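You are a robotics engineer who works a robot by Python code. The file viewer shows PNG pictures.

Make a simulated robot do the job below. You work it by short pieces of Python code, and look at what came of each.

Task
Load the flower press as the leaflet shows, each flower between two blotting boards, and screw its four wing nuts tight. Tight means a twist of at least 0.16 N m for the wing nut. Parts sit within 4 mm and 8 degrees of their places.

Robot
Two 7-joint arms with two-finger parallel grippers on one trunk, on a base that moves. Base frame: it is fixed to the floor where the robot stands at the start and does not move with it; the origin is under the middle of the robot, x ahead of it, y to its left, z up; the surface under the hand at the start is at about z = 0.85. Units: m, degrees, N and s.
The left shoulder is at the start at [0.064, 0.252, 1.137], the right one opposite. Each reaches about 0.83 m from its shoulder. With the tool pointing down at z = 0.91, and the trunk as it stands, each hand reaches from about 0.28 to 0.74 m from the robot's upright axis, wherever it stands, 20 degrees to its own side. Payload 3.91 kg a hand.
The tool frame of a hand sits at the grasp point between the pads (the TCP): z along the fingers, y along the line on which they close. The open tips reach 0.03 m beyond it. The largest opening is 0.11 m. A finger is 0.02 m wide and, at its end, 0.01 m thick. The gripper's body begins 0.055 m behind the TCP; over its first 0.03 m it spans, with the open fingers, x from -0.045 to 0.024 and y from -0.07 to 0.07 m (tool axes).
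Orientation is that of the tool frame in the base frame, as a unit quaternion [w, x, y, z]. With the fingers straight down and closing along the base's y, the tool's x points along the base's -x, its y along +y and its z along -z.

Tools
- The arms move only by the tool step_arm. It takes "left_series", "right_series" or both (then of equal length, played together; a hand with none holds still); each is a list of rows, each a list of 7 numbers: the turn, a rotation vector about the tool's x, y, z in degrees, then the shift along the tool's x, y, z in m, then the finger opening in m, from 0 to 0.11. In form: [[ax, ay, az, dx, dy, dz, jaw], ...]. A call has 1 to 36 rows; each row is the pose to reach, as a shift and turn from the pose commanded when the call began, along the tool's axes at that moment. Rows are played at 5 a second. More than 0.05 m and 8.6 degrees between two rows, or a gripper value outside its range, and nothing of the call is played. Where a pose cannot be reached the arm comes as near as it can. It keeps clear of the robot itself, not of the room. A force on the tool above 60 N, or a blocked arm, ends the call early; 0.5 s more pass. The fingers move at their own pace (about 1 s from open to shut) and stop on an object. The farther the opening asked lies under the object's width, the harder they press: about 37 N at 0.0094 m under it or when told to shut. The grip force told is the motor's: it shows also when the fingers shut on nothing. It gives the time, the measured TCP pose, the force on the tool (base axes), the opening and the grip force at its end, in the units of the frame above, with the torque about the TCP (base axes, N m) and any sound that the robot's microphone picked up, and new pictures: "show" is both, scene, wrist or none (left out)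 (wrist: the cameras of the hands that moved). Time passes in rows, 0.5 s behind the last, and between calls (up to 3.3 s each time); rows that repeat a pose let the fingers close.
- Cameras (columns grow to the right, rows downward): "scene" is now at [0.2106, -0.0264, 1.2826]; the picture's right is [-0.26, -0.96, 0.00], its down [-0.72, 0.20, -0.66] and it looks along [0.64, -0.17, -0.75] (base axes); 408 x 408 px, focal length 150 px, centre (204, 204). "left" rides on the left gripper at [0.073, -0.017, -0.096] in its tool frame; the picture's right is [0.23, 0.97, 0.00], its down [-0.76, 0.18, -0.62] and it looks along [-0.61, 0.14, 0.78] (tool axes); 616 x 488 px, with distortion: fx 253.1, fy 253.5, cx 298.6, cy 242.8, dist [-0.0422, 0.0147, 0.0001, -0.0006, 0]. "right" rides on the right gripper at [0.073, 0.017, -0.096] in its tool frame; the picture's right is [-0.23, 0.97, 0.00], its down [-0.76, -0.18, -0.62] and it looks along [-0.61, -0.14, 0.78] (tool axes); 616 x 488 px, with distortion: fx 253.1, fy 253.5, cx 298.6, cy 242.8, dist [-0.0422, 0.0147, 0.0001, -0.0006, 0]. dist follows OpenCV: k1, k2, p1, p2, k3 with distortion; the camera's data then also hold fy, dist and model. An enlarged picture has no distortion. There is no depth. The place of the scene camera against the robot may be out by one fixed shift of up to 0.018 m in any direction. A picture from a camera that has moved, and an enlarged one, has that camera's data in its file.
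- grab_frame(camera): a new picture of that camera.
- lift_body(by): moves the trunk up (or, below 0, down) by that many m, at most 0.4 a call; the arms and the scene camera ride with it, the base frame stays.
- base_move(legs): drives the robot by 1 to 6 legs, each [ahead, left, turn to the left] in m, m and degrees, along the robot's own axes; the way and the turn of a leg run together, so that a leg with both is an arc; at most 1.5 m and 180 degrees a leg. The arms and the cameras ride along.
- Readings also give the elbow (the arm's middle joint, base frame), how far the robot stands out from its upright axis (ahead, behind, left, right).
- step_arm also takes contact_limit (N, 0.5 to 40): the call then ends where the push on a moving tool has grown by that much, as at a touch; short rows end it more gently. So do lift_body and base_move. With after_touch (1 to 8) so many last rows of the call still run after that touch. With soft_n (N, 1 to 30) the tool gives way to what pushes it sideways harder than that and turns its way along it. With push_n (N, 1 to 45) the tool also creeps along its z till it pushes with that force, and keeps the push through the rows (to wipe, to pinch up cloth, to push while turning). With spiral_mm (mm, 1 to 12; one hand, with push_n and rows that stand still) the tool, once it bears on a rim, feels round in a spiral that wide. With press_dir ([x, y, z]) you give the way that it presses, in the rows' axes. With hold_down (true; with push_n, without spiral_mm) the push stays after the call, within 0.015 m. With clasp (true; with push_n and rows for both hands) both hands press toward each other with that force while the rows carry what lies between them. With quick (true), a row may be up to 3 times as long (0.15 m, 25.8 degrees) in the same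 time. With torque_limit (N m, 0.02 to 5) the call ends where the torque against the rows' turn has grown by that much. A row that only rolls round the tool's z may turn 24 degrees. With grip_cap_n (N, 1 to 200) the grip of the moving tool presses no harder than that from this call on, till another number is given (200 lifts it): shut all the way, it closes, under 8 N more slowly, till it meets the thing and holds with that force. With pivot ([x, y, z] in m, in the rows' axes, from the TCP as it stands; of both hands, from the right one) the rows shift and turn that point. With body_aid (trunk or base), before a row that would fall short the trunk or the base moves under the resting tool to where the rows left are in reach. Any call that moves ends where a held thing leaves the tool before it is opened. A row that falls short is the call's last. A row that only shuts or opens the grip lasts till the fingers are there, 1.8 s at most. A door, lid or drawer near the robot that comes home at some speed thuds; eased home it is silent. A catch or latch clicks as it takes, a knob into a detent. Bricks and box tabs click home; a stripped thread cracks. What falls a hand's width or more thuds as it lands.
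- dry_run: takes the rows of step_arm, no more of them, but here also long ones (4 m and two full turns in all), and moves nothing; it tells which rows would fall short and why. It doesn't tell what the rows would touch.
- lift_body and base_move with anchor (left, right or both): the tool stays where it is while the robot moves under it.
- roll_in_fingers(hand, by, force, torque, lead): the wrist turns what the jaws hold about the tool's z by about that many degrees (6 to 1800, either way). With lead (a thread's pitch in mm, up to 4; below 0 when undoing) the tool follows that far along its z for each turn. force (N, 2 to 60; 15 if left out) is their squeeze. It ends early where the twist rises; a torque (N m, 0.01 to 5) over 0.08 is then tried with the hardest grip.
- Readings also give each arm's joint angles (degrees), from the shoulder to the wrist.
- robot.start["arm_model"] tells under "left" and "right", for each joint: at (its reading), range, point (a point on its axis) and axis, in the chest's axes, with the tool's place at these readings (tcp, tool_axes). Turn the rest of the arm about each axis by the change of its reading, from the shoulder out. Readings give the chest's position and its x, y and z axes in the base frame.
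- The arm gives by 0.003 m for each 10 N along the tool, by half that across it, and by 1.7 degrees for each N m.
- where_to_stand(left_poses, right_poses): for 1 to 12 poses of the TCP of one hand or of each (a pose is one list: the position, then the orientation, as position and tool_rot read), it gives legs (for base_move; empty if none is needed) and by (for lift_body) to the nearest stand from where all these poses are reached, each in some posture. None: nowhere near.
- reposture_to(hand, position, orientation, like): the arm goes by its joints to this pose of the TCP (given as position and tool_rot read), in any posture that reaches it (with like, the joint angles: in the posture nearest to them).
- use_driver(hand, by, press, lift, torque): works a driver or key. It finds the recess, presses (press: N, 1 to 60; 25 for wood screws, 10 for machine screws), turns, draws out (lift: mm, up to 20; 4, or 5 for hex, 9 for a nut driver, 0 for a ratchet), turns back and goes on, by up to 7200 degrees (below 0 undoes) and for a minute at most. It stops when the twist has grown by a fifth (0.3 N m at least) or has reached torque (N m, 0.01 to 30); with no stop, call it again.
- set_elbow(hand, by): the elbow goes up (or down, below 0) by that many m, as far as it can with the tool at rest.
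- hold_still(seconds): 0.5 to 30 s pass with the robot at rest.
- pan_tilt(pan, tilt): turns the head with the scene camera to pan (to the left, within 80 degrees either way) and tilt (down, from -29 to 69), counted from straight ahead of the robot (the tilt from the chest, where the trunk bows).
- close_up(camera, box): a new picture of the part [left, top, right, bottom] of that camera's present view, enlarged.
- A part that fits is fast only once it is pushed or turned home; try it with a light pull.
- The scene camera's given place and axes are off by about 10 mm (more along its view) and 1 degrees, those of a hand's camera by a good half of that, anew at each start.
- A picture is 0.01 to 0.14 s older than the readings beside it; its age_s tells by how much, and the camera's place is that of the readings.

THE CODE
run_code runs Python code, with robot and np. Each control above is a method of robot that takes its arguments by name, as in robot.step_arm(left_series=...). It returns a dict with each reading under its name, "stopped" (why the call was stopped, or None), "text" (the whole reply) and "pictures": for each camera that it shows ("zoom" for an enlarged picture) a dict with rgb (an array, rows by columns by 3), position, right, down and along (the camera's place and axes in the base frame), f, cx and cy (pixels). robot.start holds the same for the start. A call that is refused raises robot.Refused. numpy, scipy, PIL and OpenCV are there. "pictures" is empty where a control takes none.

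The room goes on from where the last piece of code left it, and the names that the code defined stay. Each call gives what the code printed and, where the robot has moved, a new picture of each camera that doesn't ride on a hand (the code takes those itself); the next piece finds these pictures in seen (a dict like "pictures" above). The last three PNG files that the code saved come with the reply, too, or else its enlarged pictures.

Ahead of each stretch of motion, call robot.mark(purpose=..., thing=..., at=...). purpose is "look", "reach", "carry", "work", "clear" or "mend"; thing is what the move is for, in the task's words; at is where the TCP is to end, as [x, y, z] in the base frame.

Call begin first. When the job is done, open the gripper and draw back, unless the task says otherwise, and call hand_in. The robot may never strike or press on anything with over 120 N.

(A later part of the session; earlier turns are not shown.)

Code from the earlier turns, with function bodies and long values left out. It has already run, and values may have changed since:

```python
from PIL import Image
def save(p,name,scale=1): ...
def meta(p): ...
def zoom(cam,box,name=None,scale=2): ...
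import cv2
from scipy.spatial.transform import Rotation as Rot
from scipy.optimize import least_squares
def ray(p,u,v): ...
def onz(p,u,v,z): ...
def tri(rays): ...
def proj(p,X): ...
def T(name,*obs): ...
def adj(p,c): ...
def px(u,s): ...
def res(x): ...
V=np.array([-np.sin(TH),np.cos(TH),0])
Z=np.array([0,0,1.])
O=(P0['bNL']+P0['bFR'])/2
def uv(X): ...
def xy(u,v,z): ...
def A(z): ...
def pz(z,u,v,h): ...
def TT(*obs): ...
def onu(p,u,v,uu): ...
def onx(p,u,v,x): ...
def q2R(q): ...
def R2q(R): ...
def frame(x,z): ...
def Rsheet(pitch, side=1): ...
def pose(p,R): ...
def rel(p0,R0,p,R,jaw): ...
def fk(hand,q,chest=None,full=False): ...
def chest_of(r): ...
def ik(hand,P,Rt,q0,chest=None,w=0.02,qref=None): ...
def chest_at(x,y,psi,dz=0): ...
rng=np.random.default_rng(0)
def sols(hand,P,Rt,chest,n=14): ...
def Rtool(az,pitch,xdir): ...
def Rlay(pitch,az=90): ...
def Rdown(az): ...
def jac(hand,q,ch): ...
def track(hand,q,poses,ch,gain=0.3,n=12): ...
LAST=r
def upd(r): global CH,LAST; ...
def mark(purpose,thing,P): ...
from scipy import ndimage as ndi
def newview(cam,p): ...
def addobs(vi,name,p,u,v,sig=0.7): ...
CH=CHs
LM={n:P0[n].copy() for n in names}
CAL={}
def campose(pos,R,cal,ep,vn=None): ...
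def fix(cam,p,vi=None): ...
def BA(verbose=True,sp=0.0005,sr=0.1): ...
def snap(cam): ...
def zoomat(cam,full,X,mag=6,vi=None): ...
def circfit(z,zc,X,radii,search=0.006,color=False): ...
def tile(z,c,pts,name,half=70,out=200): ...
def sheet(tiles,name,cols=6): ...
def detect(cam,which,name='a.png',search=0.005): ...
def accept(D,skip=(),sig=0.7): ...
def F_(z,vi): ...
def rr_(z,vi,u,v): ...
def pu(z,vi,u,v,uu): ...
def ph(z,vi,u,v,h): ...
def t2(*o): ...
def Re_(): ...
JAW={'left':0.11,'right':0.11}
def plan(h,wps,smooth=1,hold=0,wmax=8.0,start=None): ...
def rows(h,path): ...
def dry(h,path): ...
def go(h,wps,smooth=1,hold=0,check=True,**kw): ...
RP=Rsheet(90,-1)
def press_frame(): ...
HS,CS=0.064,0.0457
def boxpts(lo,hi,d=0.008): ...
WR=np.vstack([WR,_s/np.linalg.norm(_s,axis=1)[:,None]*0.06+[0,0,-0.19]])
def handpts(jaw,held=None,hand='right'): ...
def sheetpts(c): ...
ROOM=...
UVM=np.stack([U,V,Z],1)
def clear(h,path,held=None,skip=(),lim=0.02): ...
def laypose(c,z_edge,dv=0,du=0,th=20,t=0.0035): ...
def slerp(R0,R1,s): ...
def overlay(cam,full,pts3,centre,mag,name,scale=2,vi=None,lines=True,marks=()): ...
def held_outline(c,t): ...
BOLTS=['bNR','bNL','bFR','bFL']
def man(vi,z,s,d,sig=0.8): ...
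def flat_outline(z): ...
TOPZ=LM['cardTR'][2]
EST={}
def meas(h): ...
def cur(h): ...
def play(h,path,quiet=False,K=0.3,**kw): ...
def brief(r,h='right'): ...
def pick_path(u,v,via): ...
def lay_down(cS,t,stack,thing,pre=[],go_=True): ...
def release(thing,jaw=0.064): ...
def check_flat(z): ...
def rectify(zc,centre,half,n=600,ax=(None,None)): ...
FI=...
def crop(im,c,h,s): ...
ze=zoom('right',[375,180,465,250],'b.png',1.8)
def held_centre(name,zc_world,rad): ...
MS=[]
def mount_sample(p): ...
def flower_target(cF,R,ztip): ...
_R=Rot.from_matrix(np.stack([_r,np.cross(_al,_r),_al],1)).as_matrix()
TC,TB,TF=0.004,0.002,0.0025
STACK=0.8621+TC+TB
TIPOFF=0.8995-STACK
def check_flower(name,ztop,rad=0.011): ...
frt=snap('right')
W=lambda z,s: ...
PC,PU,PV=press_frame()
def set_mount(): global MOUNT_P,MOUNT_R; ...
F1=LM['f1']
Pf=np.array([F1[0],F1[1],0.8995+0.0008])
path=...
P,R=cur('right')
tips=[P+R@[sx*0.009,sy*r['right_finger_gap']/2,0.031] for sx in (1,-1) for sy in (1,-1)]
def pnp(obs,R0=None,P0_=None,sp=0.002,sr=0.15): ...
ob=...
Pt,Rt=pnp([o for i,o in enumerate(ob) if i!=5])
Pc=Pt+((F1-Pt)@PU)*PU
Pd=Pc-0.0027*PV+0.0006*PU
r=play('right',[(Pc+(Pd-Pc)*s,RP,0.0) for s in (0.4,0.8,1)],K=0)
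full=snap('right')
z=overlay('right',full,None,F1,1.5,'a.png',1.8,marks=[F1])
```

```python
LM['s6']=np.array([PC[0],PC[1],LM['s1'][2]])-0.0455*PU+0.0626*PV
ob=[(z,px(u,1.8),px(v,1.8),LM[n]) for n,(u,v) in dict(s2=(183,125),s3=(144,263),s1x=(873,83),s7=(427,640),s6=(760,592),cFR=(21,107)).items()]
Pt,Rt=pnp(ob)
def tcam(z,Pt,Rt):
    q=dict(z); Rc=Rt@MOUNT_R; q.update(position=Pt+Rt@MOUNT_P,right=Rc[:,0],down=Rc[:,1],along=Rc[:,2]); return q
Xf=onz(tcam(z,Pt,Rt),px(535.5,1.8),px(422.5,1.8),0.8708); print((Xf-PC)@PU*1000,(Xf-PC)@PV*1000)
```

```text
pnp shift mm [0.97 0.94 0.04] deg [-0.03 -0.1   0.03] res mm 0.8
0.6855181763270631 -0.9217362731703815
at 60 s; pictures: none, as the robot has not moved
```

```python
P,R=cur('right')
mark('clear','daisy',P+0.05*Z)
r=play('right',[(P,RP,0.086)])
Pg=xy(0.1301,-0.187,TOPZ+0.014)
mark('reach','blotting board',Pg)
Pg,path=pick_path(0.1301,-0.187,[(P+0.05*Z,RP,0.086,0.12),(xy(0.01,-0.04,1.0),RP,0.05,0.2),(xy(0.07,-0.15,1.05),RP,0.024,0.2)])
r=play('right',path,grip_cap_n=20)
check_flower('daisy',STACK+TF)
def after_pick(u,v,name):
    GP,GR=cur('right'); c=GR.T@(xy(u,v,TOPZ-HS)-GP); print('sheet in tool',c); c[1]=0; c[2]+=0.0012; ROOM.pop(name,None); return GP,GR,c
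GP,GR,cS=after_pick(0.1301,-0.187,'bl2')
Ph,RL=laypose(cS,0.94,dv=-0.0033,t=TB)
via=[(GP+[0,0,0.042],GR,0,0.08),(xy(0.04,-0.20,1.06),slerp(RP,RL,0.15),0,0.15),(xy(-0.005,-0.15,1.05),slerp(RP,RL,0.65),0,0.2),(Ph+0.01*Z,RL,0,0.2),(Ph-0.01*Z,RL,0,0.1)]
clear('right',plan('right',via),sheetpts(cS),skip=('railB','mat','table'))
```

```text
t 60.3 stop None right uvz [ 0.0001 -0.0034  0.901 ] F [-0.1, -0.3, -0.6] M [0.0, -0.02, -0.03] gap 0.0863 0.1 q [111, 20, -90, 90, 84, -89, 1] elb [-0.02 -0.31  1.1 ]
   err mm [ 0.  -1.8  0.9] deg [-0.25  0.06  0.17]
t 64.5 stop None right uvz [ 0.1314 -0.1884  0.9991] F [-0.5, 0.9, 0.0] M [-0.03, -0.09, 0.02] gap 0.0011 19.0 q [118, 43, -83, 85, 90, -98, -27] elb [-0.03 -0.45  1.15]
   err mm [ 1.3 -1.4 -0.5] deg [-0.02  0.16 -0.15]
daisy off centre mm (u,v) [ 0.5 -0.6] view shift [ 0.4 -0.8  0. ] 4.1267219417945356
sheet in tool [-0.0004  0.0003  0.0778]
clearance mm: {'held-bNL': (9.3, 20), 'held-bFL': (11.8, 20)} rows 21
at 65 s; pictures: scene, b.png
```

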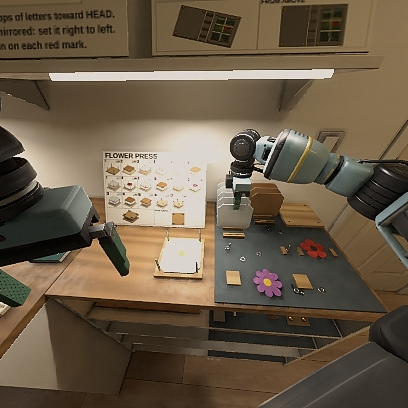

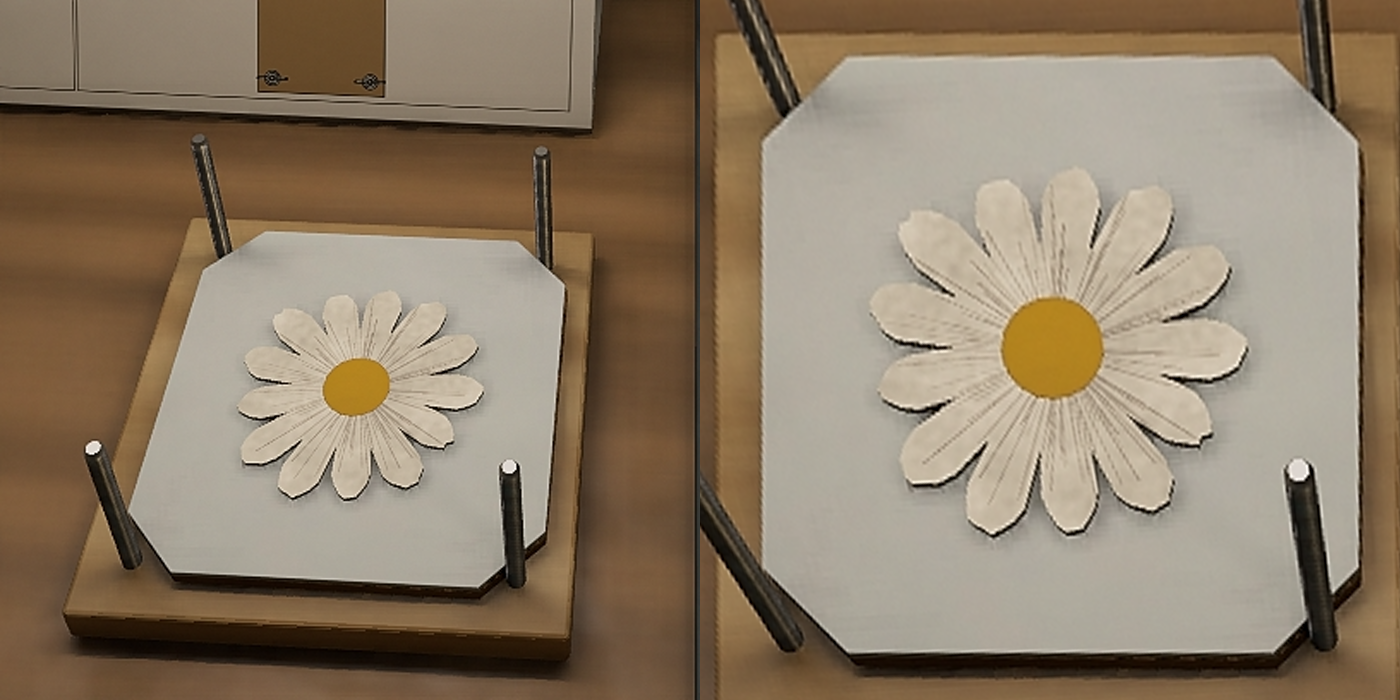

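```python
STACK=0.8683
r=lay_down(cS,TB,STACK,'blotting board',pre=via)
ol=held_outline(cS,TB); zs_=overlay('scene',snap('scene'),ol,ol.mean(0),6,'a.png',2.0,marks=[LM[n] for n in BOLTS])
if not r['stopped'] and np.linalg.norm(r['right_contact_force'])<2.5:
    r=release('blotting board'); STACK+=TF+TB
    zs_,zr_=check_flat(STACK)
```

```text
t 70.0 stop None right uvz [ 0.0004 -0.0722  0.9206] F [0.7, -0.6, -0.1] M [0.0, 0.0, 0.0] gap 0.0011 18.0 q [86, 60, -79, 116, 113, -18, 43] elb [-0.09 -0.54  1.04]
   err mm [0.6 0.1 0.4] deg [ 0.11  0.13 -0.19]
t 74.0 stop None right uvz [ 0.0006 -0.1052  0.9513] F [0.4, 0.1, -0.6] M [-0.02, 0.03, 0.01] gap 0.0603 0.0 q [86, 66, -75, 119, 120, -21, 39] elb [-0.11 -0.57  1.06]
   err mm [0.6 1.1 1. ] deg [-0.08  0.07  0.28]
at 74 s; pictures: scene, a.png, b.png, c.png
```

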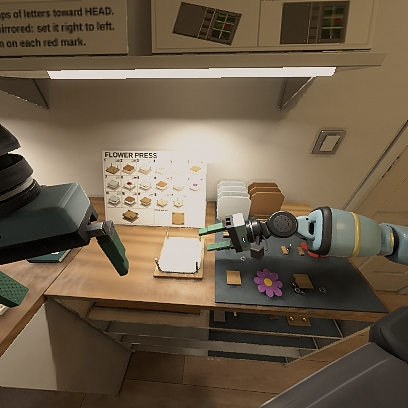

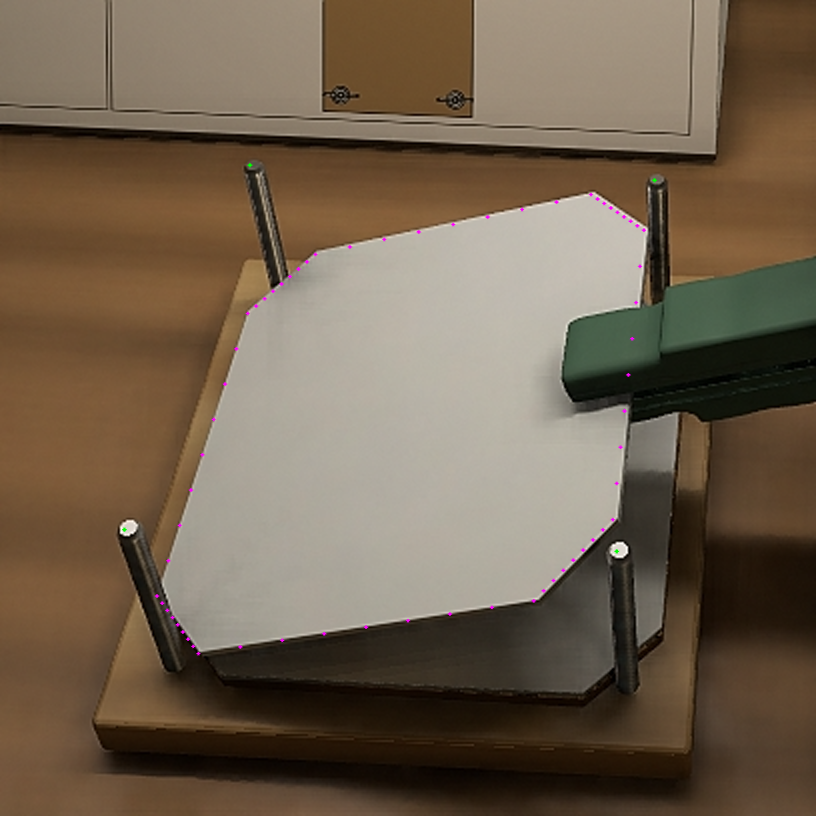

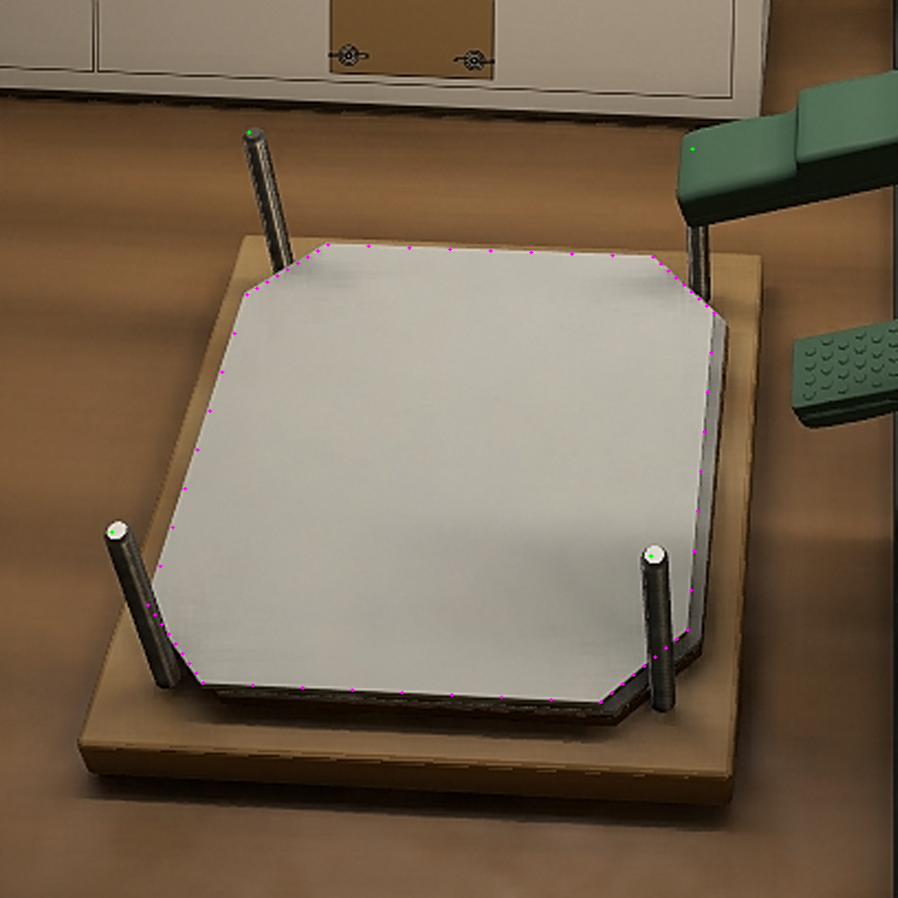

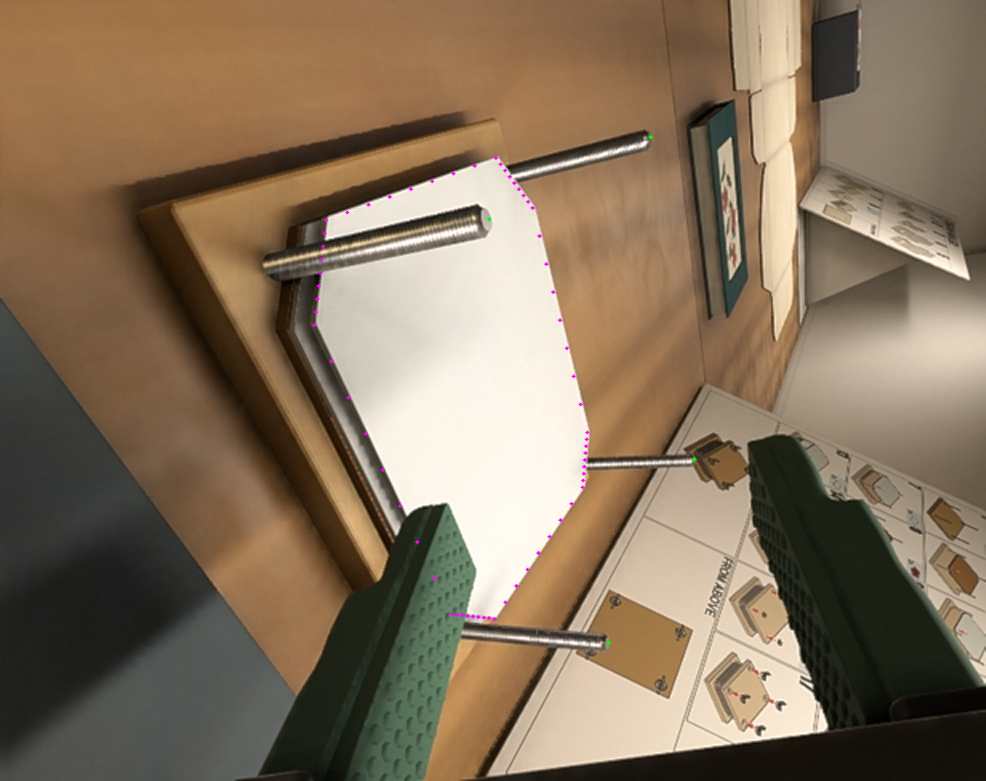

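```python
TOPZ=0.9855; CARD_V=-0.3233
Pg,path=pick_path(0.2121,CARD_V,[(xy(0.0,-0.17,1.015),slerp(RL,RP,0.3),0.03,0.2),(xy(0.08,-0.28,1.055),slerp(RL,RP,0.8),0.024,0.2),(xy(0.19,CARD_V,1.05),RP,0.022,0.2)])
clear('right',path[:-1]); t=dry('right',path); print(t)
assert 'every row' in t
mark('reach','brown card',Pg)
r=play('right',path)
GP,GR,cS=after_pick(0.2121,CARD_V,'card2')
Ph,RL=laypose(cS,0.94,dv=-0.0033,t=TC)
via=[(GP+[0,0,0.042],GR,0,0.08),(xy(0.12,-0.345,1.055),slerp(RP,RL,0.04),0,0.18),(xy(0.02,-0.29,1.055),slerp(RP,RL,0.36),0,0.2),(xy(-0.005,-0.16,1.035),slerp(RP,RL,0.8),0,0.2),(Ph+0.01*Z,RL,0,0.2),(Ph-0.01*Z,RL,0,0.1)]
clear('right',plan('right',via),sheetpts(cS),skip=('railC','mat','table')); print(dry('right',plan('right',via)))
save(snap('right'),'c.png',1.3)
```

```text
clearance mm: {'fing-card2': (7.7, 17), 'fing-card3': (13.8, 19), 'wrist-gusset3': (15.0, 14), 'wrist-gusset2': (16.1, 15)} rows 20
every row is in reach
t 79.1 stop None right uvz [ 0.2128 -0.3246  1.0011] F [-1.5, 0.5, -0.5] M [0.02, 0.15, -0.05] gap 0.003 36.9 q [113, 50, -74, 66, 82, -102, -53] elb [-0.04 -0.48  1.13]
   err mm [ 0.7 -1.3  1.6] deg [-0.28  0.38 -0.08]
sheet in tool [-0.0005  0.0001  0.0785]
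clearance mm: {'held-bl4': (6.7, 0), 'held-bNL': (10.2, 21), 'held-bFL': (12.5, 21), 'held-bl3': (14.8, 4), 'wrist-gusset2': (14.8, 3), 'held-lid': (16.6, 0), 'wrist-gusset3': (17.4, 4)} rows 22
every row is in reach
at 79 s; pictures: scene, c.png
```

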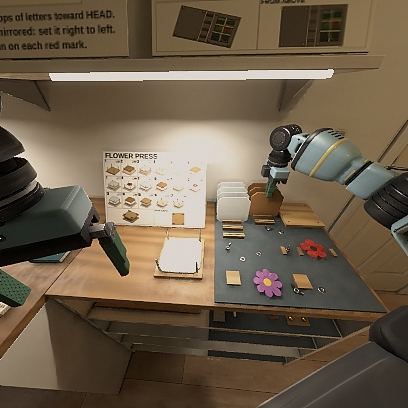

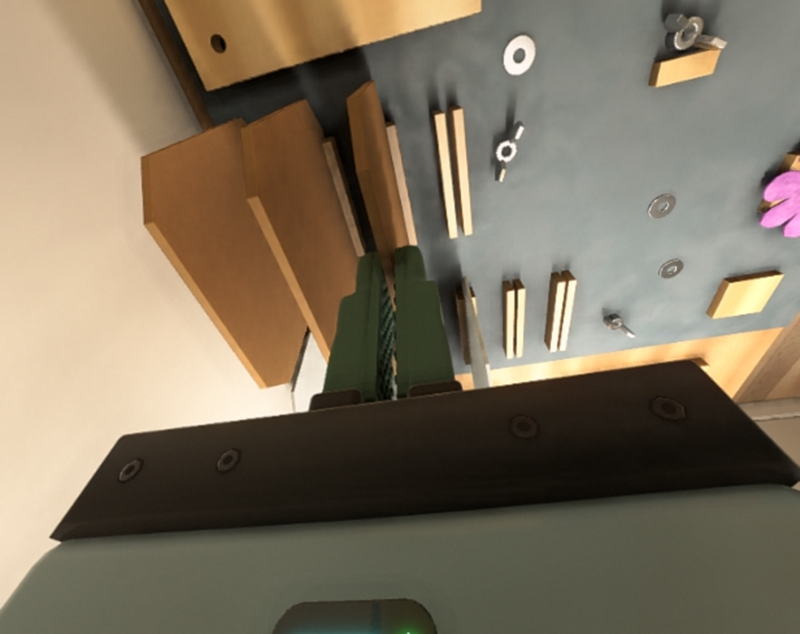

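```python
zsM=zoom('scene',[245,70,365,190],'a.png',2.5); fM=fix('scene',zsM)
zrG=zoom('right',[300,60,420,200],'b.png',1.8); fG=fix('right',zrG)
P,Rt,pts,axs=fk('right',LAST['right_joint angles'],CH,True); print('wrist',uv(pts[5]),axs[5]@UVM,proj(fM,pts[5])*2.5, 'mm per px',(pts[5]-fM['position'])@fM['along']/fM['f']/2.5*1000)
# gusset edge from the earlier enlargement, on the plane of its foot
def onv(p,u,v,vv):
    o,d=ray(p,u,v); t=(vv-(o-O)@V)/(d@V); return o+t*d
fL=F_('zsL',6)
print('foot',t2(('zsL',6,258,641),('zsJ',4,367,705)),'at wall',pu('zsL',6,258,641,0.326),pu('zsL',6,272,641,0.326))
vv=pu('zsL',6,258,641,0.326)[1]
for p in [(258,641),(500,398),(735,157)]: print(uv(onv(fL,p[0]/2.5,p[1]/2.5,vv)))
```

```text
wrist [ 0.2147 -0.3237  1.1896] [ 0.601  -0.7993 -0.0009] [[343.0053 576.2339]] mm per px 0.36759263681364546
foot (array([ 0.322 , -0.3229,  1.2517]), array([0.0001, 0.0001])) at wall [ 0.326  -0.3244  1.2512] [ 0.326  -0.3275  1.2512]
[ 0.3254 -0.3244  1.2511]
[ 0.2355 -0.3244  1.2983]
[ 0.1767 -0.3244  1.3301]
at 79 s; pictures: a.png, b.png
```

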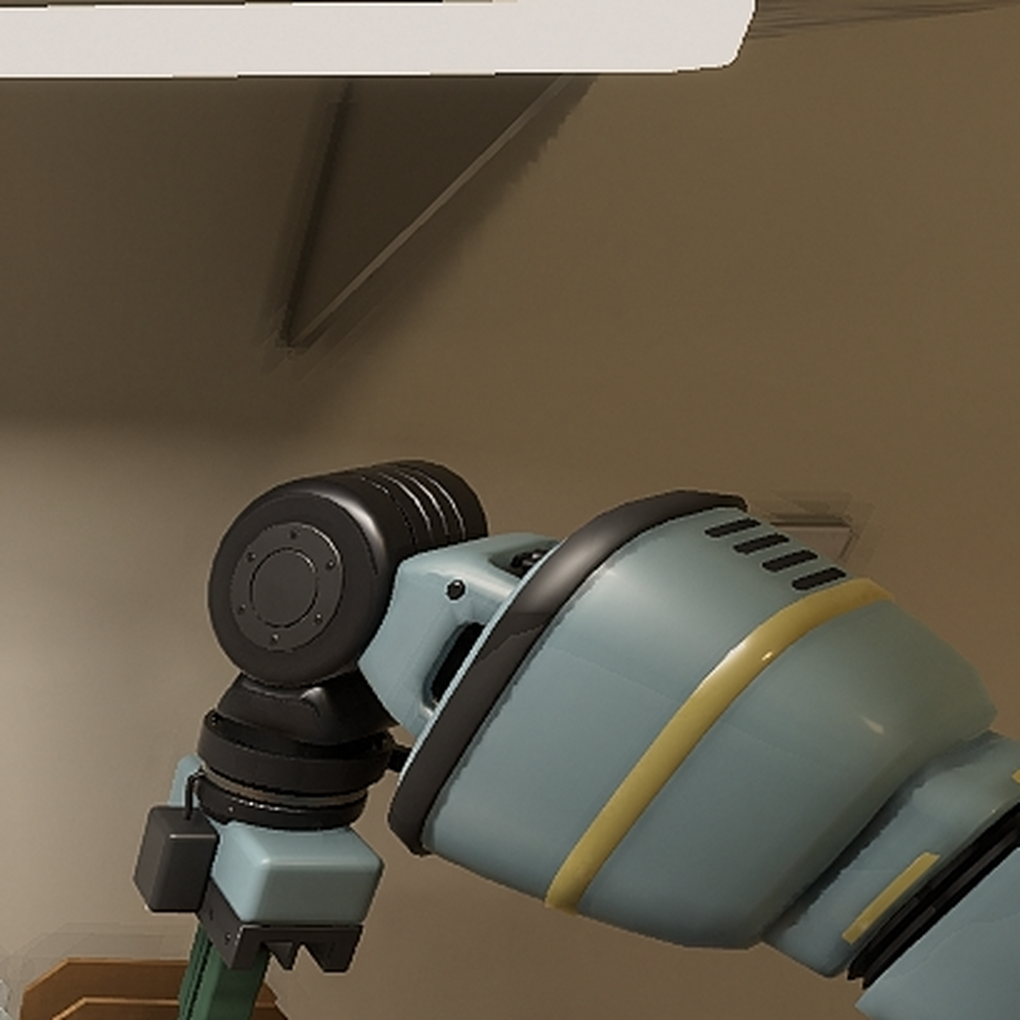

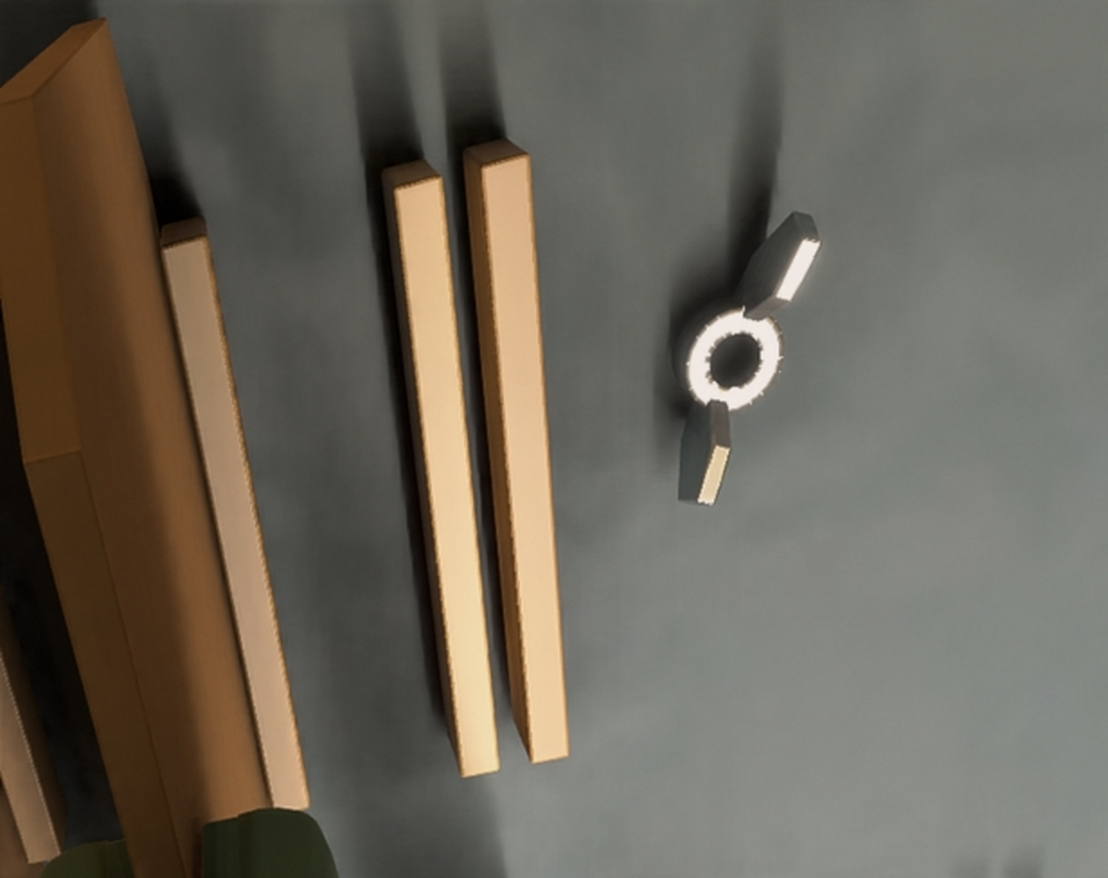

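```python
_t=np.linspace(-1,1,5)
_s=rng.normal(size=(150,3)); WR=np.vstack([WR[:48],_s/np.linalg.norm(_s,axis=1)[:,None]*[0.058,0.058,0.042]+[0,0,-0.19]])
for k in ('gusset1','gusset2','gusset3'): ROOM.pop(k)
for i,u in enumerate(np.arange(0.31,0.15,-0.02)): ROOM['gus%d'%i]=([u,-0.33,1.251+0.53*(0.325-u-0.01)],[0.33,-0.318,1.35])
r=lay_down(cS,TC,STACK,'brown card',pre=via)
ol=held_outline(cS,TC); zs_=overlay('scene',snap('scene'),ol,ol.mean(0),6,'a.png',2.0,marks=[LM[n] for n in BOLTS])
if not r['stopped'] and np.linalg.norm(r['right_contact_force'])<2.5:
    r=release('brown card'); STACK+=TC
    zs_,zr_=check_flat(STACK)
```

```text
t 84.6 stop None right uvz [-0.0004 -0.0724  0.9279] F [-0.6, -3.0, 0.8] M [0.06, 0.02, 0.02] gap 0.0032 19.2 q [87, 60, -79, 116, 112, -18, 44] elb [-0.1  -0.54  1.04]
   err mm [-0.1  0.2  2.1] deg [-0.16 -0.38  0.31]
at 85 s; pictures: scene, a.png
```

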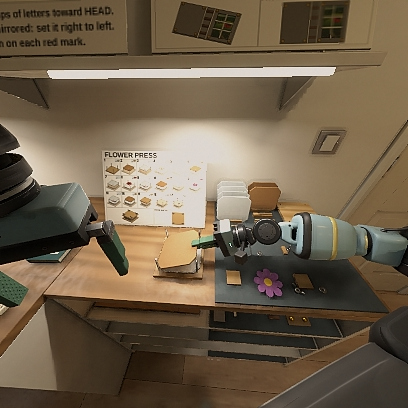

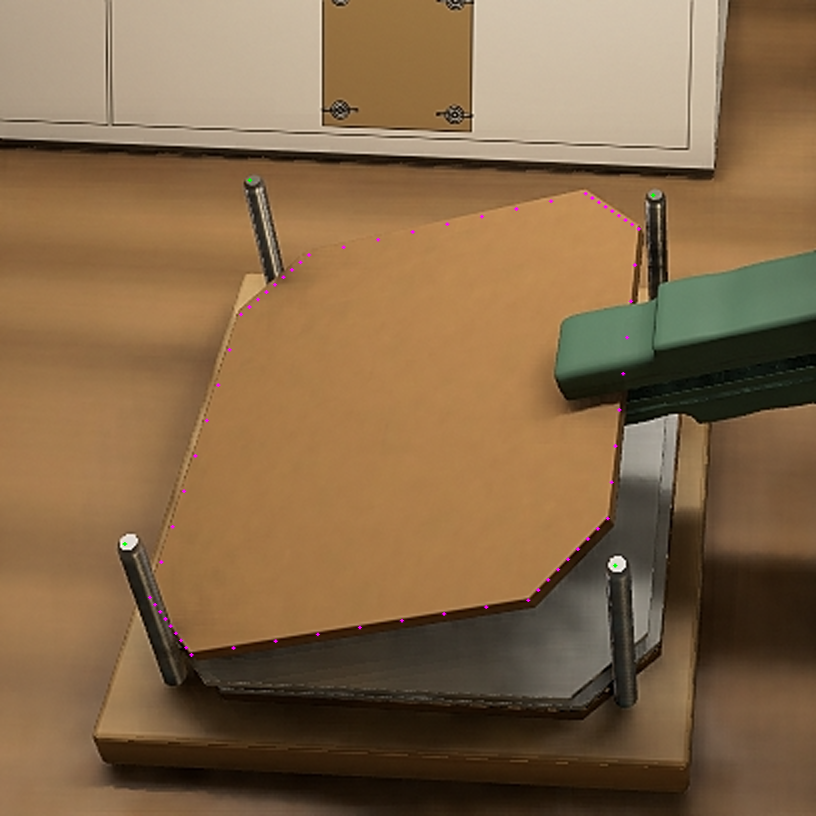

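```python
def release(thing,jaw=0.064,fw=0.001,dz=0):
    P,R=cur('right'); Pa=P+fw*PV+dz*Z
    mark('clear',thing,Pa-0.035*PV+0.03*Z)
    path=plan('right',[(Pa,R,jaw,0.05,5)],smooth=0)
    JAW['right']=jaw; path+=plan('right',[(Pa-0.019*PV,R,jaw,0.05),(Pa-0.035*PV+0.03*Z,R,0.06,0.1)],start=(Pa,R)); JAW['right']=0
    return play('right',path)
def lay_down(cS,t,stack,thing,pre=[]):
    P2,RL=laypose(cS,stack+0.014,dv=-0.0035,t=t); P3,_=laypose(cS,stack+0.0018,dv=-0.0003-t*0.4,t=t)
    mark('carry',thing,P3)
    return play('right',plan('right',pre+[(P2,RL,0,0.08),(P3,RL,0,0.03)]))
r=release('brown card',fw=-0.0005,dz=-0.001); STACK+=TC
zs_,zr_=check_flat(STACK)
```

```text
t 88.6 stop None right uvz [-0.0013 -0.1095  0.9553] F [-0.5, -0.8, 0.2] M [0.02, 0.0, -0.01] gap 0.0597 0.1 q [86, 66, -75, 120, 119, -22, 40] elb [-0.12 -0.57  1.06]
   err mm [-1.  -1.5 -0.1] deg [-0.23 -0.05  0.09]
at 89 s; pictures: scene, b.png, c.png
```

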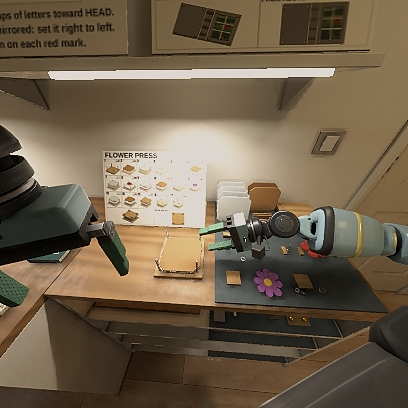

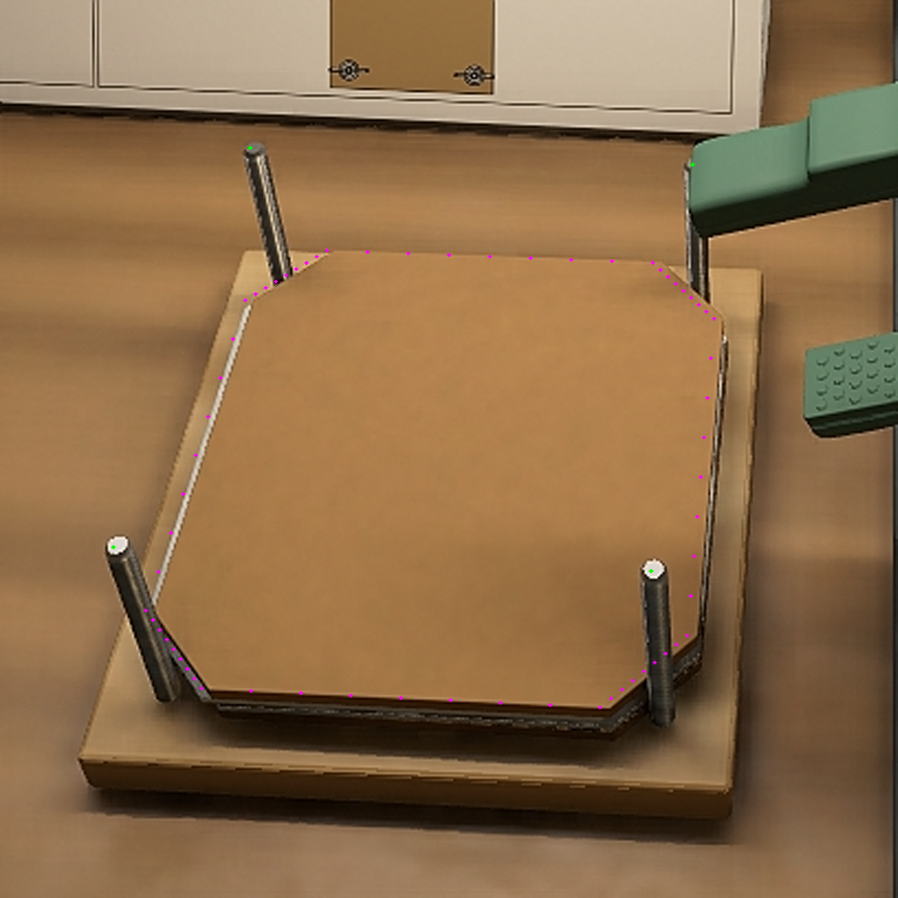

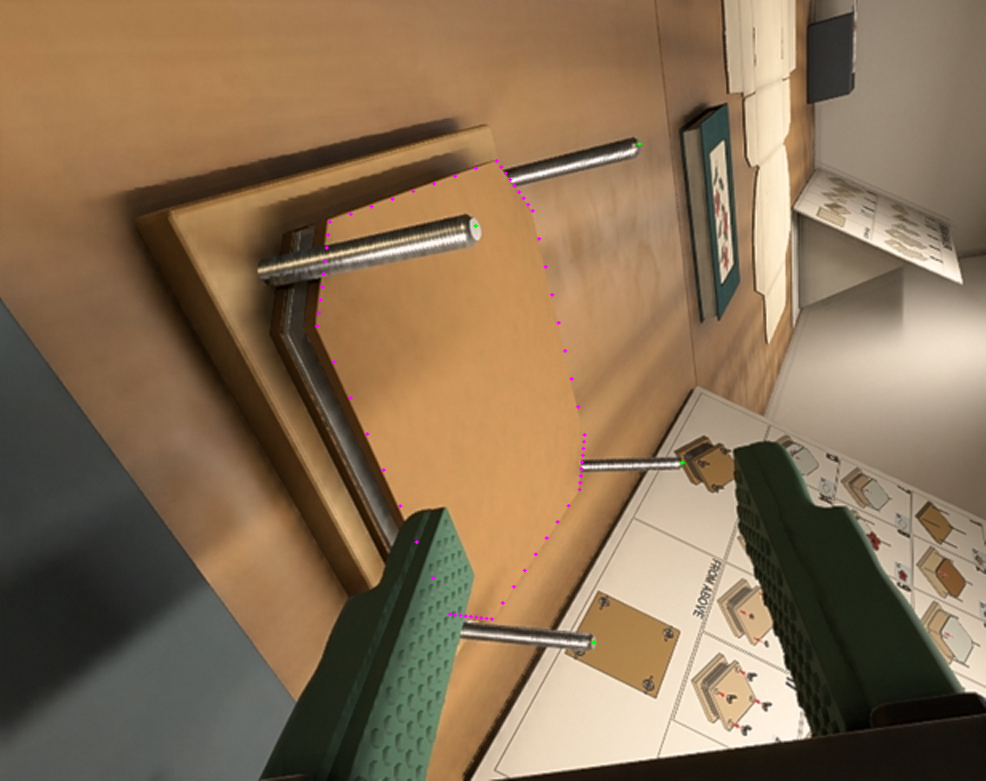

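```python
def do_blotter(i,u,lift=0.042):
    global GP,GR,cS,via,RL,Ph
    Pg,path=pick_path(u,-0.187,[(xy(0.01,-0.15,1.02),slerp(RL,RP,0.35),0.03,0.2),(xy(u-0.045,-0.185,1.05),slerp(RL,RP,0.9),0.024,0.2)])
    clear('right',path[:-1]); t=dry('right',path); assert 'every row' in t,t
    mark('reach','blotting board',Pg)
    r=play('right',path)
    assert not r['stopped'] and 0.0006<r['right_finger_gap']<0.002
    GP,GR,cS=after_pick(u,-0.187,'bl%d'%i)
    Ph,RL=laypose(cS,0.94,dv=-0.0033,t=TB)
    via=[(GP+[0,0,lift],GR,0,0.08),(xy(u-0.09,-0.195,1.06),slerp(RP,RL,0.15),0,0.17),(xy(0.005,-0.15,1.05),slerp(RP,RL,0.65),0,0.2),(Ph+0.01*Z,RL,0,0.2),(Ph-0.01*Z,RL,0,0.1)]
    clear('right',plan('right',via),sheetpts(cS),skip=('railB','mat','table')); t=dry('right',plan('right',via)); assert 'every row' in t,t
do_blotter(3,0.1701)
```

```text
clearance mm: {'fing-bl3': (6.9, 16), 'fing-bl4': (15.4, 18)} rows 19
t 93.6 stop None right uvz [ 0.1718 -0.186   1.0004] F [1.0, -0.4, 0.1] M [-0.02, -0.06, -0.05] gap 0.0011 35.3 q [118, 39, -82, 74, 88, -99, -34] elb [-0.03 -0.42  1.14]
   err mm [1.7 1.  0.9] deg [-0.06 -0.25  0.26]
sheet in tool [0.0003 0.0006 0.0783]
clearance mm: {'held-bNL': (9.3, 19), 'held-bFL': (11.8, 19), 'held-bNR': (19.4, 13)} rows 20
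at 94 s; pictures: scene
```

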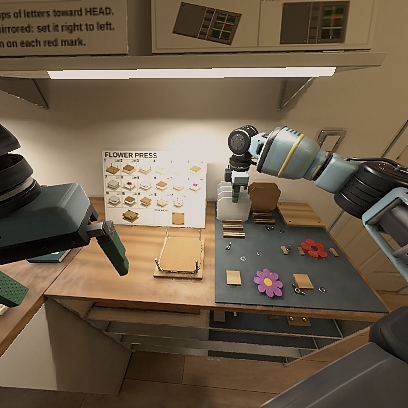

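```python
def finish_sheet(t,thing,add=0):
    global STACK
    r=lay_down(cS,t,STACK,thing,pre=via)
    ol=held_outline(cS,t); overlay('scene',snap('scene'),ol,ol.mean(0),6,'a.png',1.6,marks=[LM[n] for n in BOLTS])
    if not r['stopped'] and np.linalg.norm(r['right_contact_force'])<2.5:
        r=release(thing); STACK+=t+add
        return check_flat(STACK)
print(STACK)
zz=finish_sheet(TB,'blotting board')
```

```text
0.8767999999999999
t 98.8 stop None right uvz [-0.0004 -0.0727  0.9285] F [-0.4, -0.1, -0.1] M [-0.04, -0.01, -0.03] gap 0.001 35.0 q [85, 60, -77, 116, 111, -19, 45] elb [-0.1  -0.54  1.04]
   err mm [-0.9  0.6 -0.1] deg [ 0.03 -0.03 -0.17]
t 102.4 stop None right uvz [-0.0006 -0.1064  0.9584] F [-0.1, 0.4, -0.2] M [0.0, -0.01, -0.04] gap 0.0597 0.1 q [84, 66, -72, 120, 116, -23, 43] elb [-0.12 -0.57  1.05]
   err mm [-0.8  0.7 -0.2] deg [-0.14  0.03 -0.21]
at 102 s; pictures: scene, a.png, b.png, c.png
```

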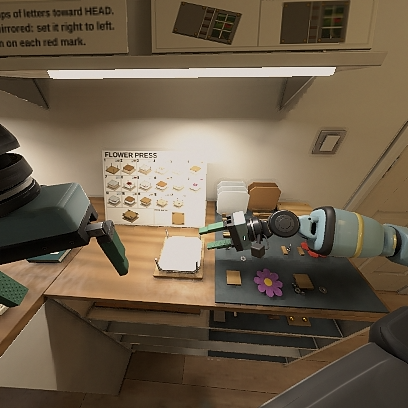

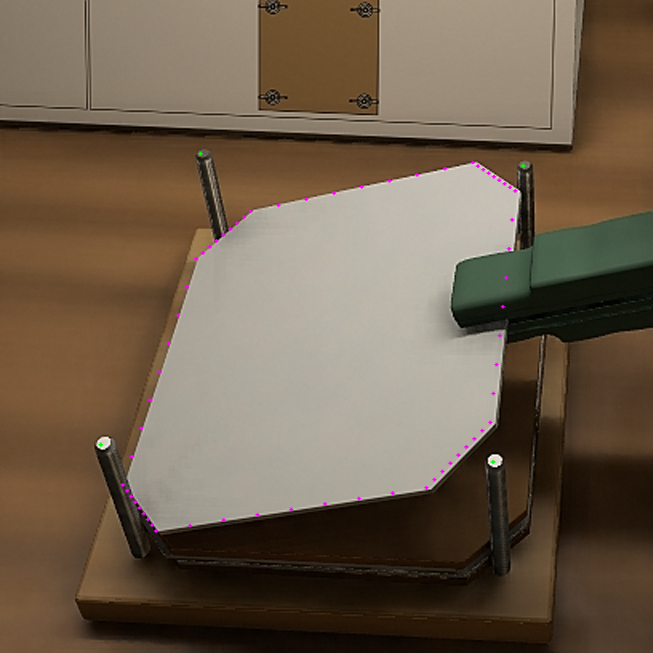

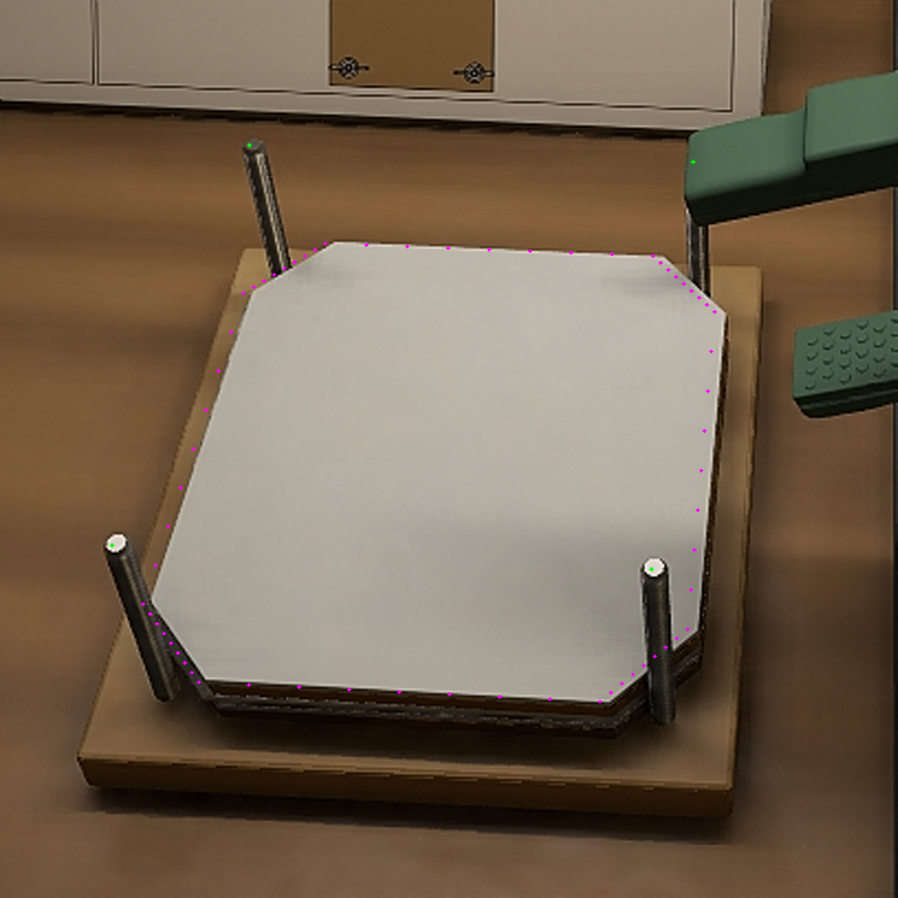

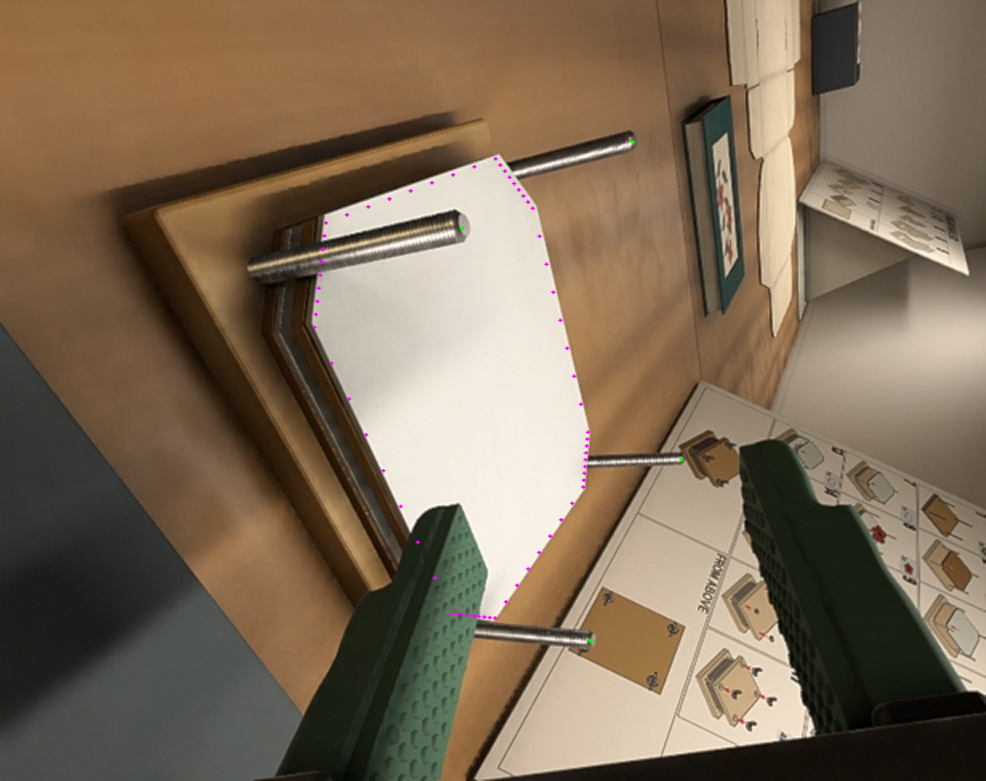

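```python
imE=W(ze,1.8)
src=np.float32([(527,371),(611,476),(549,549),(466,437)]); dst=np.float32([(-1,1),(-1,-1),(1,-1),(1,1)])*0.0585
Hm=cv2.getPerspectiveTransform(dst,src); c=cv2.perspectiveTransform(np.float32([[(528.5,452.5)]]),np.linalg.inv(Hm))[0,0]
g=np.linspace(-0.05,0.05,500); q=cv2.perspectiveTransform(np.float32(np.stack(np.meshgrid(g+c[0],g+c[1]),-1)),Hm)
LP=cv2.remap(imE,q[...,0],q[...,1],cv2.INTER_CUBIC)
def prof(im,thr):
    a=np.radians(np.arange(360)); r_=np.arange(70,245); im=im.astype(float)
    red=ndi.gaussian_filter(im[...,0]/(im[...,1]+15),2)
    m=ndi.map_coordinates(red,[249.5-np.outer(np.sin(a),r_),249.5+np.outer(np.cos(a),r_)],order=1)>thr
    return np.array([r_[np.where(x)[0].max()] if x.any() else 70 for x in m],float)
pa,pb=prof(LP,1.55),prof(FI['poppy'],1.55)
cc=[np.corrcoef(pa,np.roll(pb,k))[0,1] for k in range(360)]
print([(k,round(cc[k],3)) for k in range(360) if cc[k]>cc[k-1] and cc[k]>cc[(k+1)%360] and cc[k]>0.3])
Image.fromarray(np.hstack([LP,FI['poppy']])).save('a.png')
```

```text
[(53, np.float64(0.744)), (125, np.float64(0.791)), (197, np.float64(0.834)), (269, np.float64(0.826)), (341, np.float64(0.761))]
at 102 s; pictures: a.png
```

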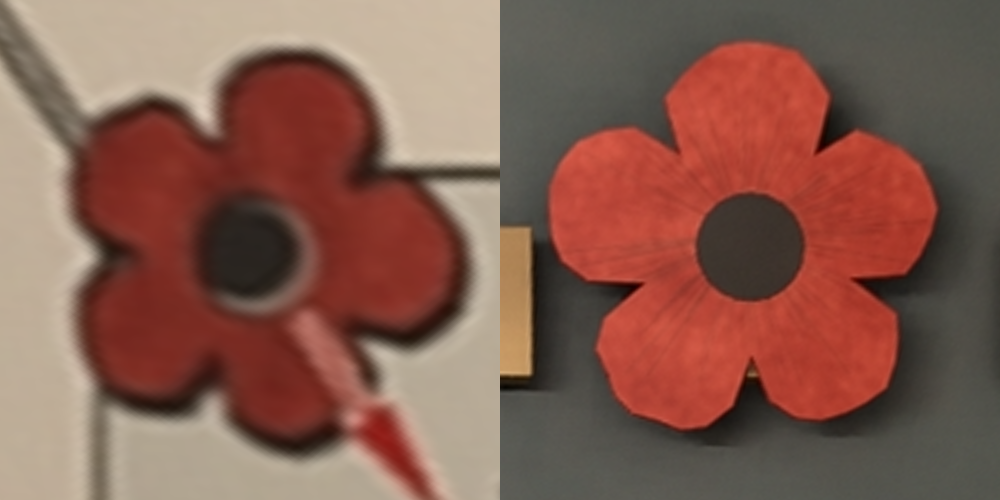

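```python
D_=LM['poppy'].copy(); print(uv(D_)); Pg=np.array([D_[0],D_[1],0.8618+TIPOFF])
ROOM['nb1']=([0.03,-0.418,0.85],[0.062,-0.404,0.8645]); ROOM['nb2']=([0.03,-0.53,0.85],[0.062,-0.512,0.8645])
path=plan('right',[(xy(0.0,-0.24,0.99),slerp(RL,RP,0.45),0.08,0.2),(xy(0.04,-0.43,0.96),slerp(RL,RP,0.95),0.1,0.2),(Pg+0.035*Z,RP,0.1,0.15),(Pg,RP,0.096,0.06)])
clear('right',path,skip=('poppy',)); t=dry('right',path); assert 'every row' in t,t
mark('reach','poppy',Pg)
r=play('right',path)
full=snap('right'); mount_sample(full); set_mount()
P,R=cur('right'); tips=[P+R@[sx*0.009,sy*r['right_finger_gap']/2,0.031] for sx in (1,-1) for sy in (1,-1)]
z=overlay('right',full,None,D_,1.6,'a.png',1.8,marks=tips+[D_])
cF,q=held_centre('poppy',D_[2],0.011); print(cF,q)
```

```text
[ 0.0463 -0.4601  0.867 ]
clearance mm: {'fing-mat': (5.2, 19), 'fing-table': (9.2, 19)} rows 20
t 107.3 stop None right uvz [ 0.0454 -0.4604  0.8912] F [0.5, 0.1, 0.1] M [-0.02, 0.01, 0.0] gap 0.0964 0.0 q [84, 88, -66, 110, 86, -82, -48] elb [-0.2  -0.64  1.13]
   err mm [-0.9 -0.3 -2. ] deg [0.15 0.18 0.01]
mount sample [ 0.0708  0.0167 -0.095 ] [-0.2265  0.974   0.0005] [-0.6067 -0.1415  0.7823]
[-0.0007  0.0004  0.0233] 8.472502273372097
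at 107 s; pictures: scene, a.png
```

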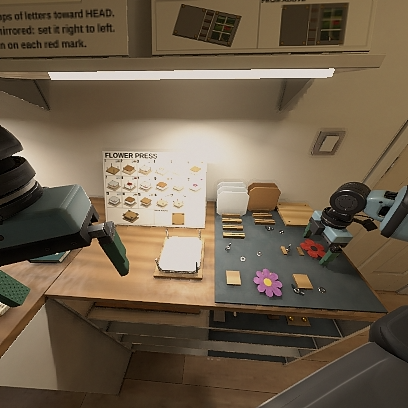

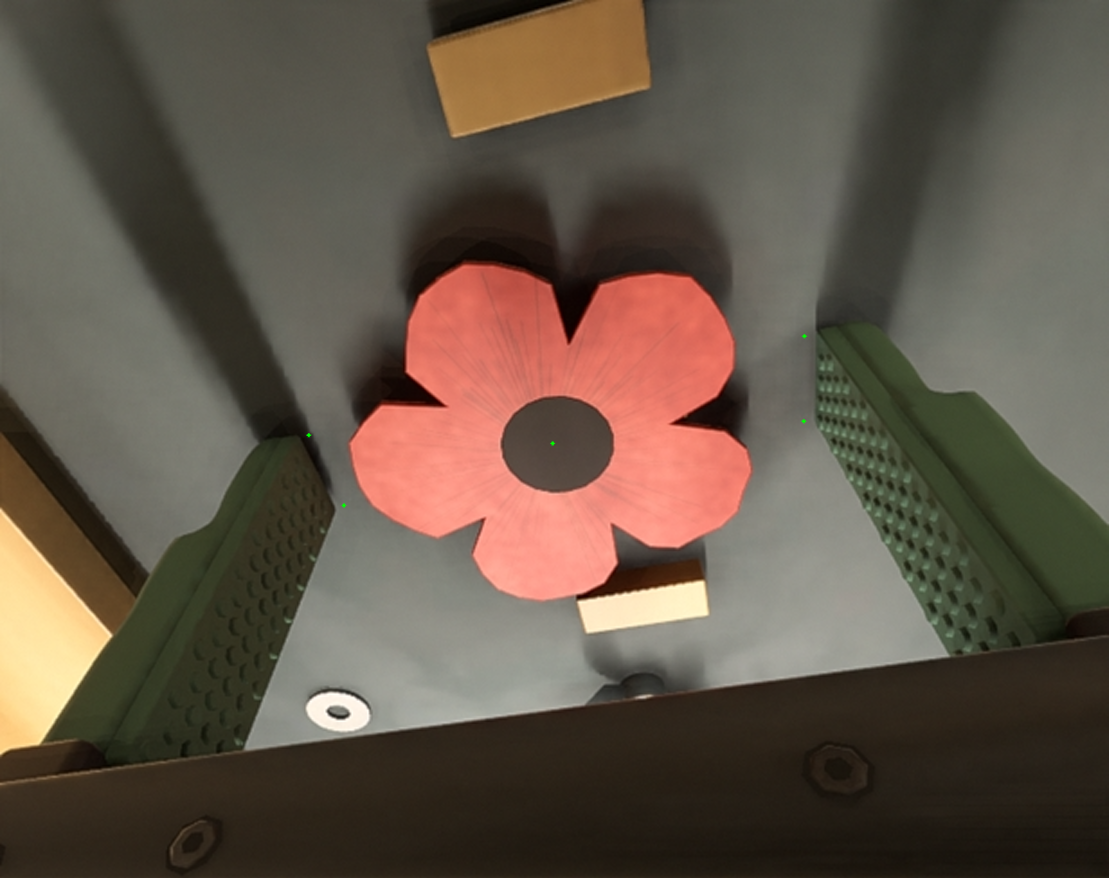

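```python
P,R=cur('right')
r=play('right',[(P,RP,0.0)],grip_cap_n=4)
full=snap('right'); mount_sample(full); set_mount()
z=overlay('right',full,None,D_,1.8,'a.png',1.8,marks=[D_])
cF,q=held_centre('poppy',D_[2],0.011); print(cF,q)
```

```text
t 108.1 stop None right uvz [ 0.0471 -0.4604  0.8923] F [-0.3, -0.1, 0.6] M [0.01, -0.02, -0.02] gap 0.0865 0.2 q [84, 88, -66, 110, 86, -82, -48] elb [-0.2  -0.64  1.13]
   err mm [ 1.1 -0.2 -0.3] deg [0.15 0.18 0.01]
mount sample [ 0.0721  0.0164 -0.0948] [-0.2283  0.9736  0.0014] [-0.6055 -0.1431  0.7829]
[-0.0008 -0.0004  0.0243] 9.393322213377719
at 109 s; pictures: scene, a.png
```

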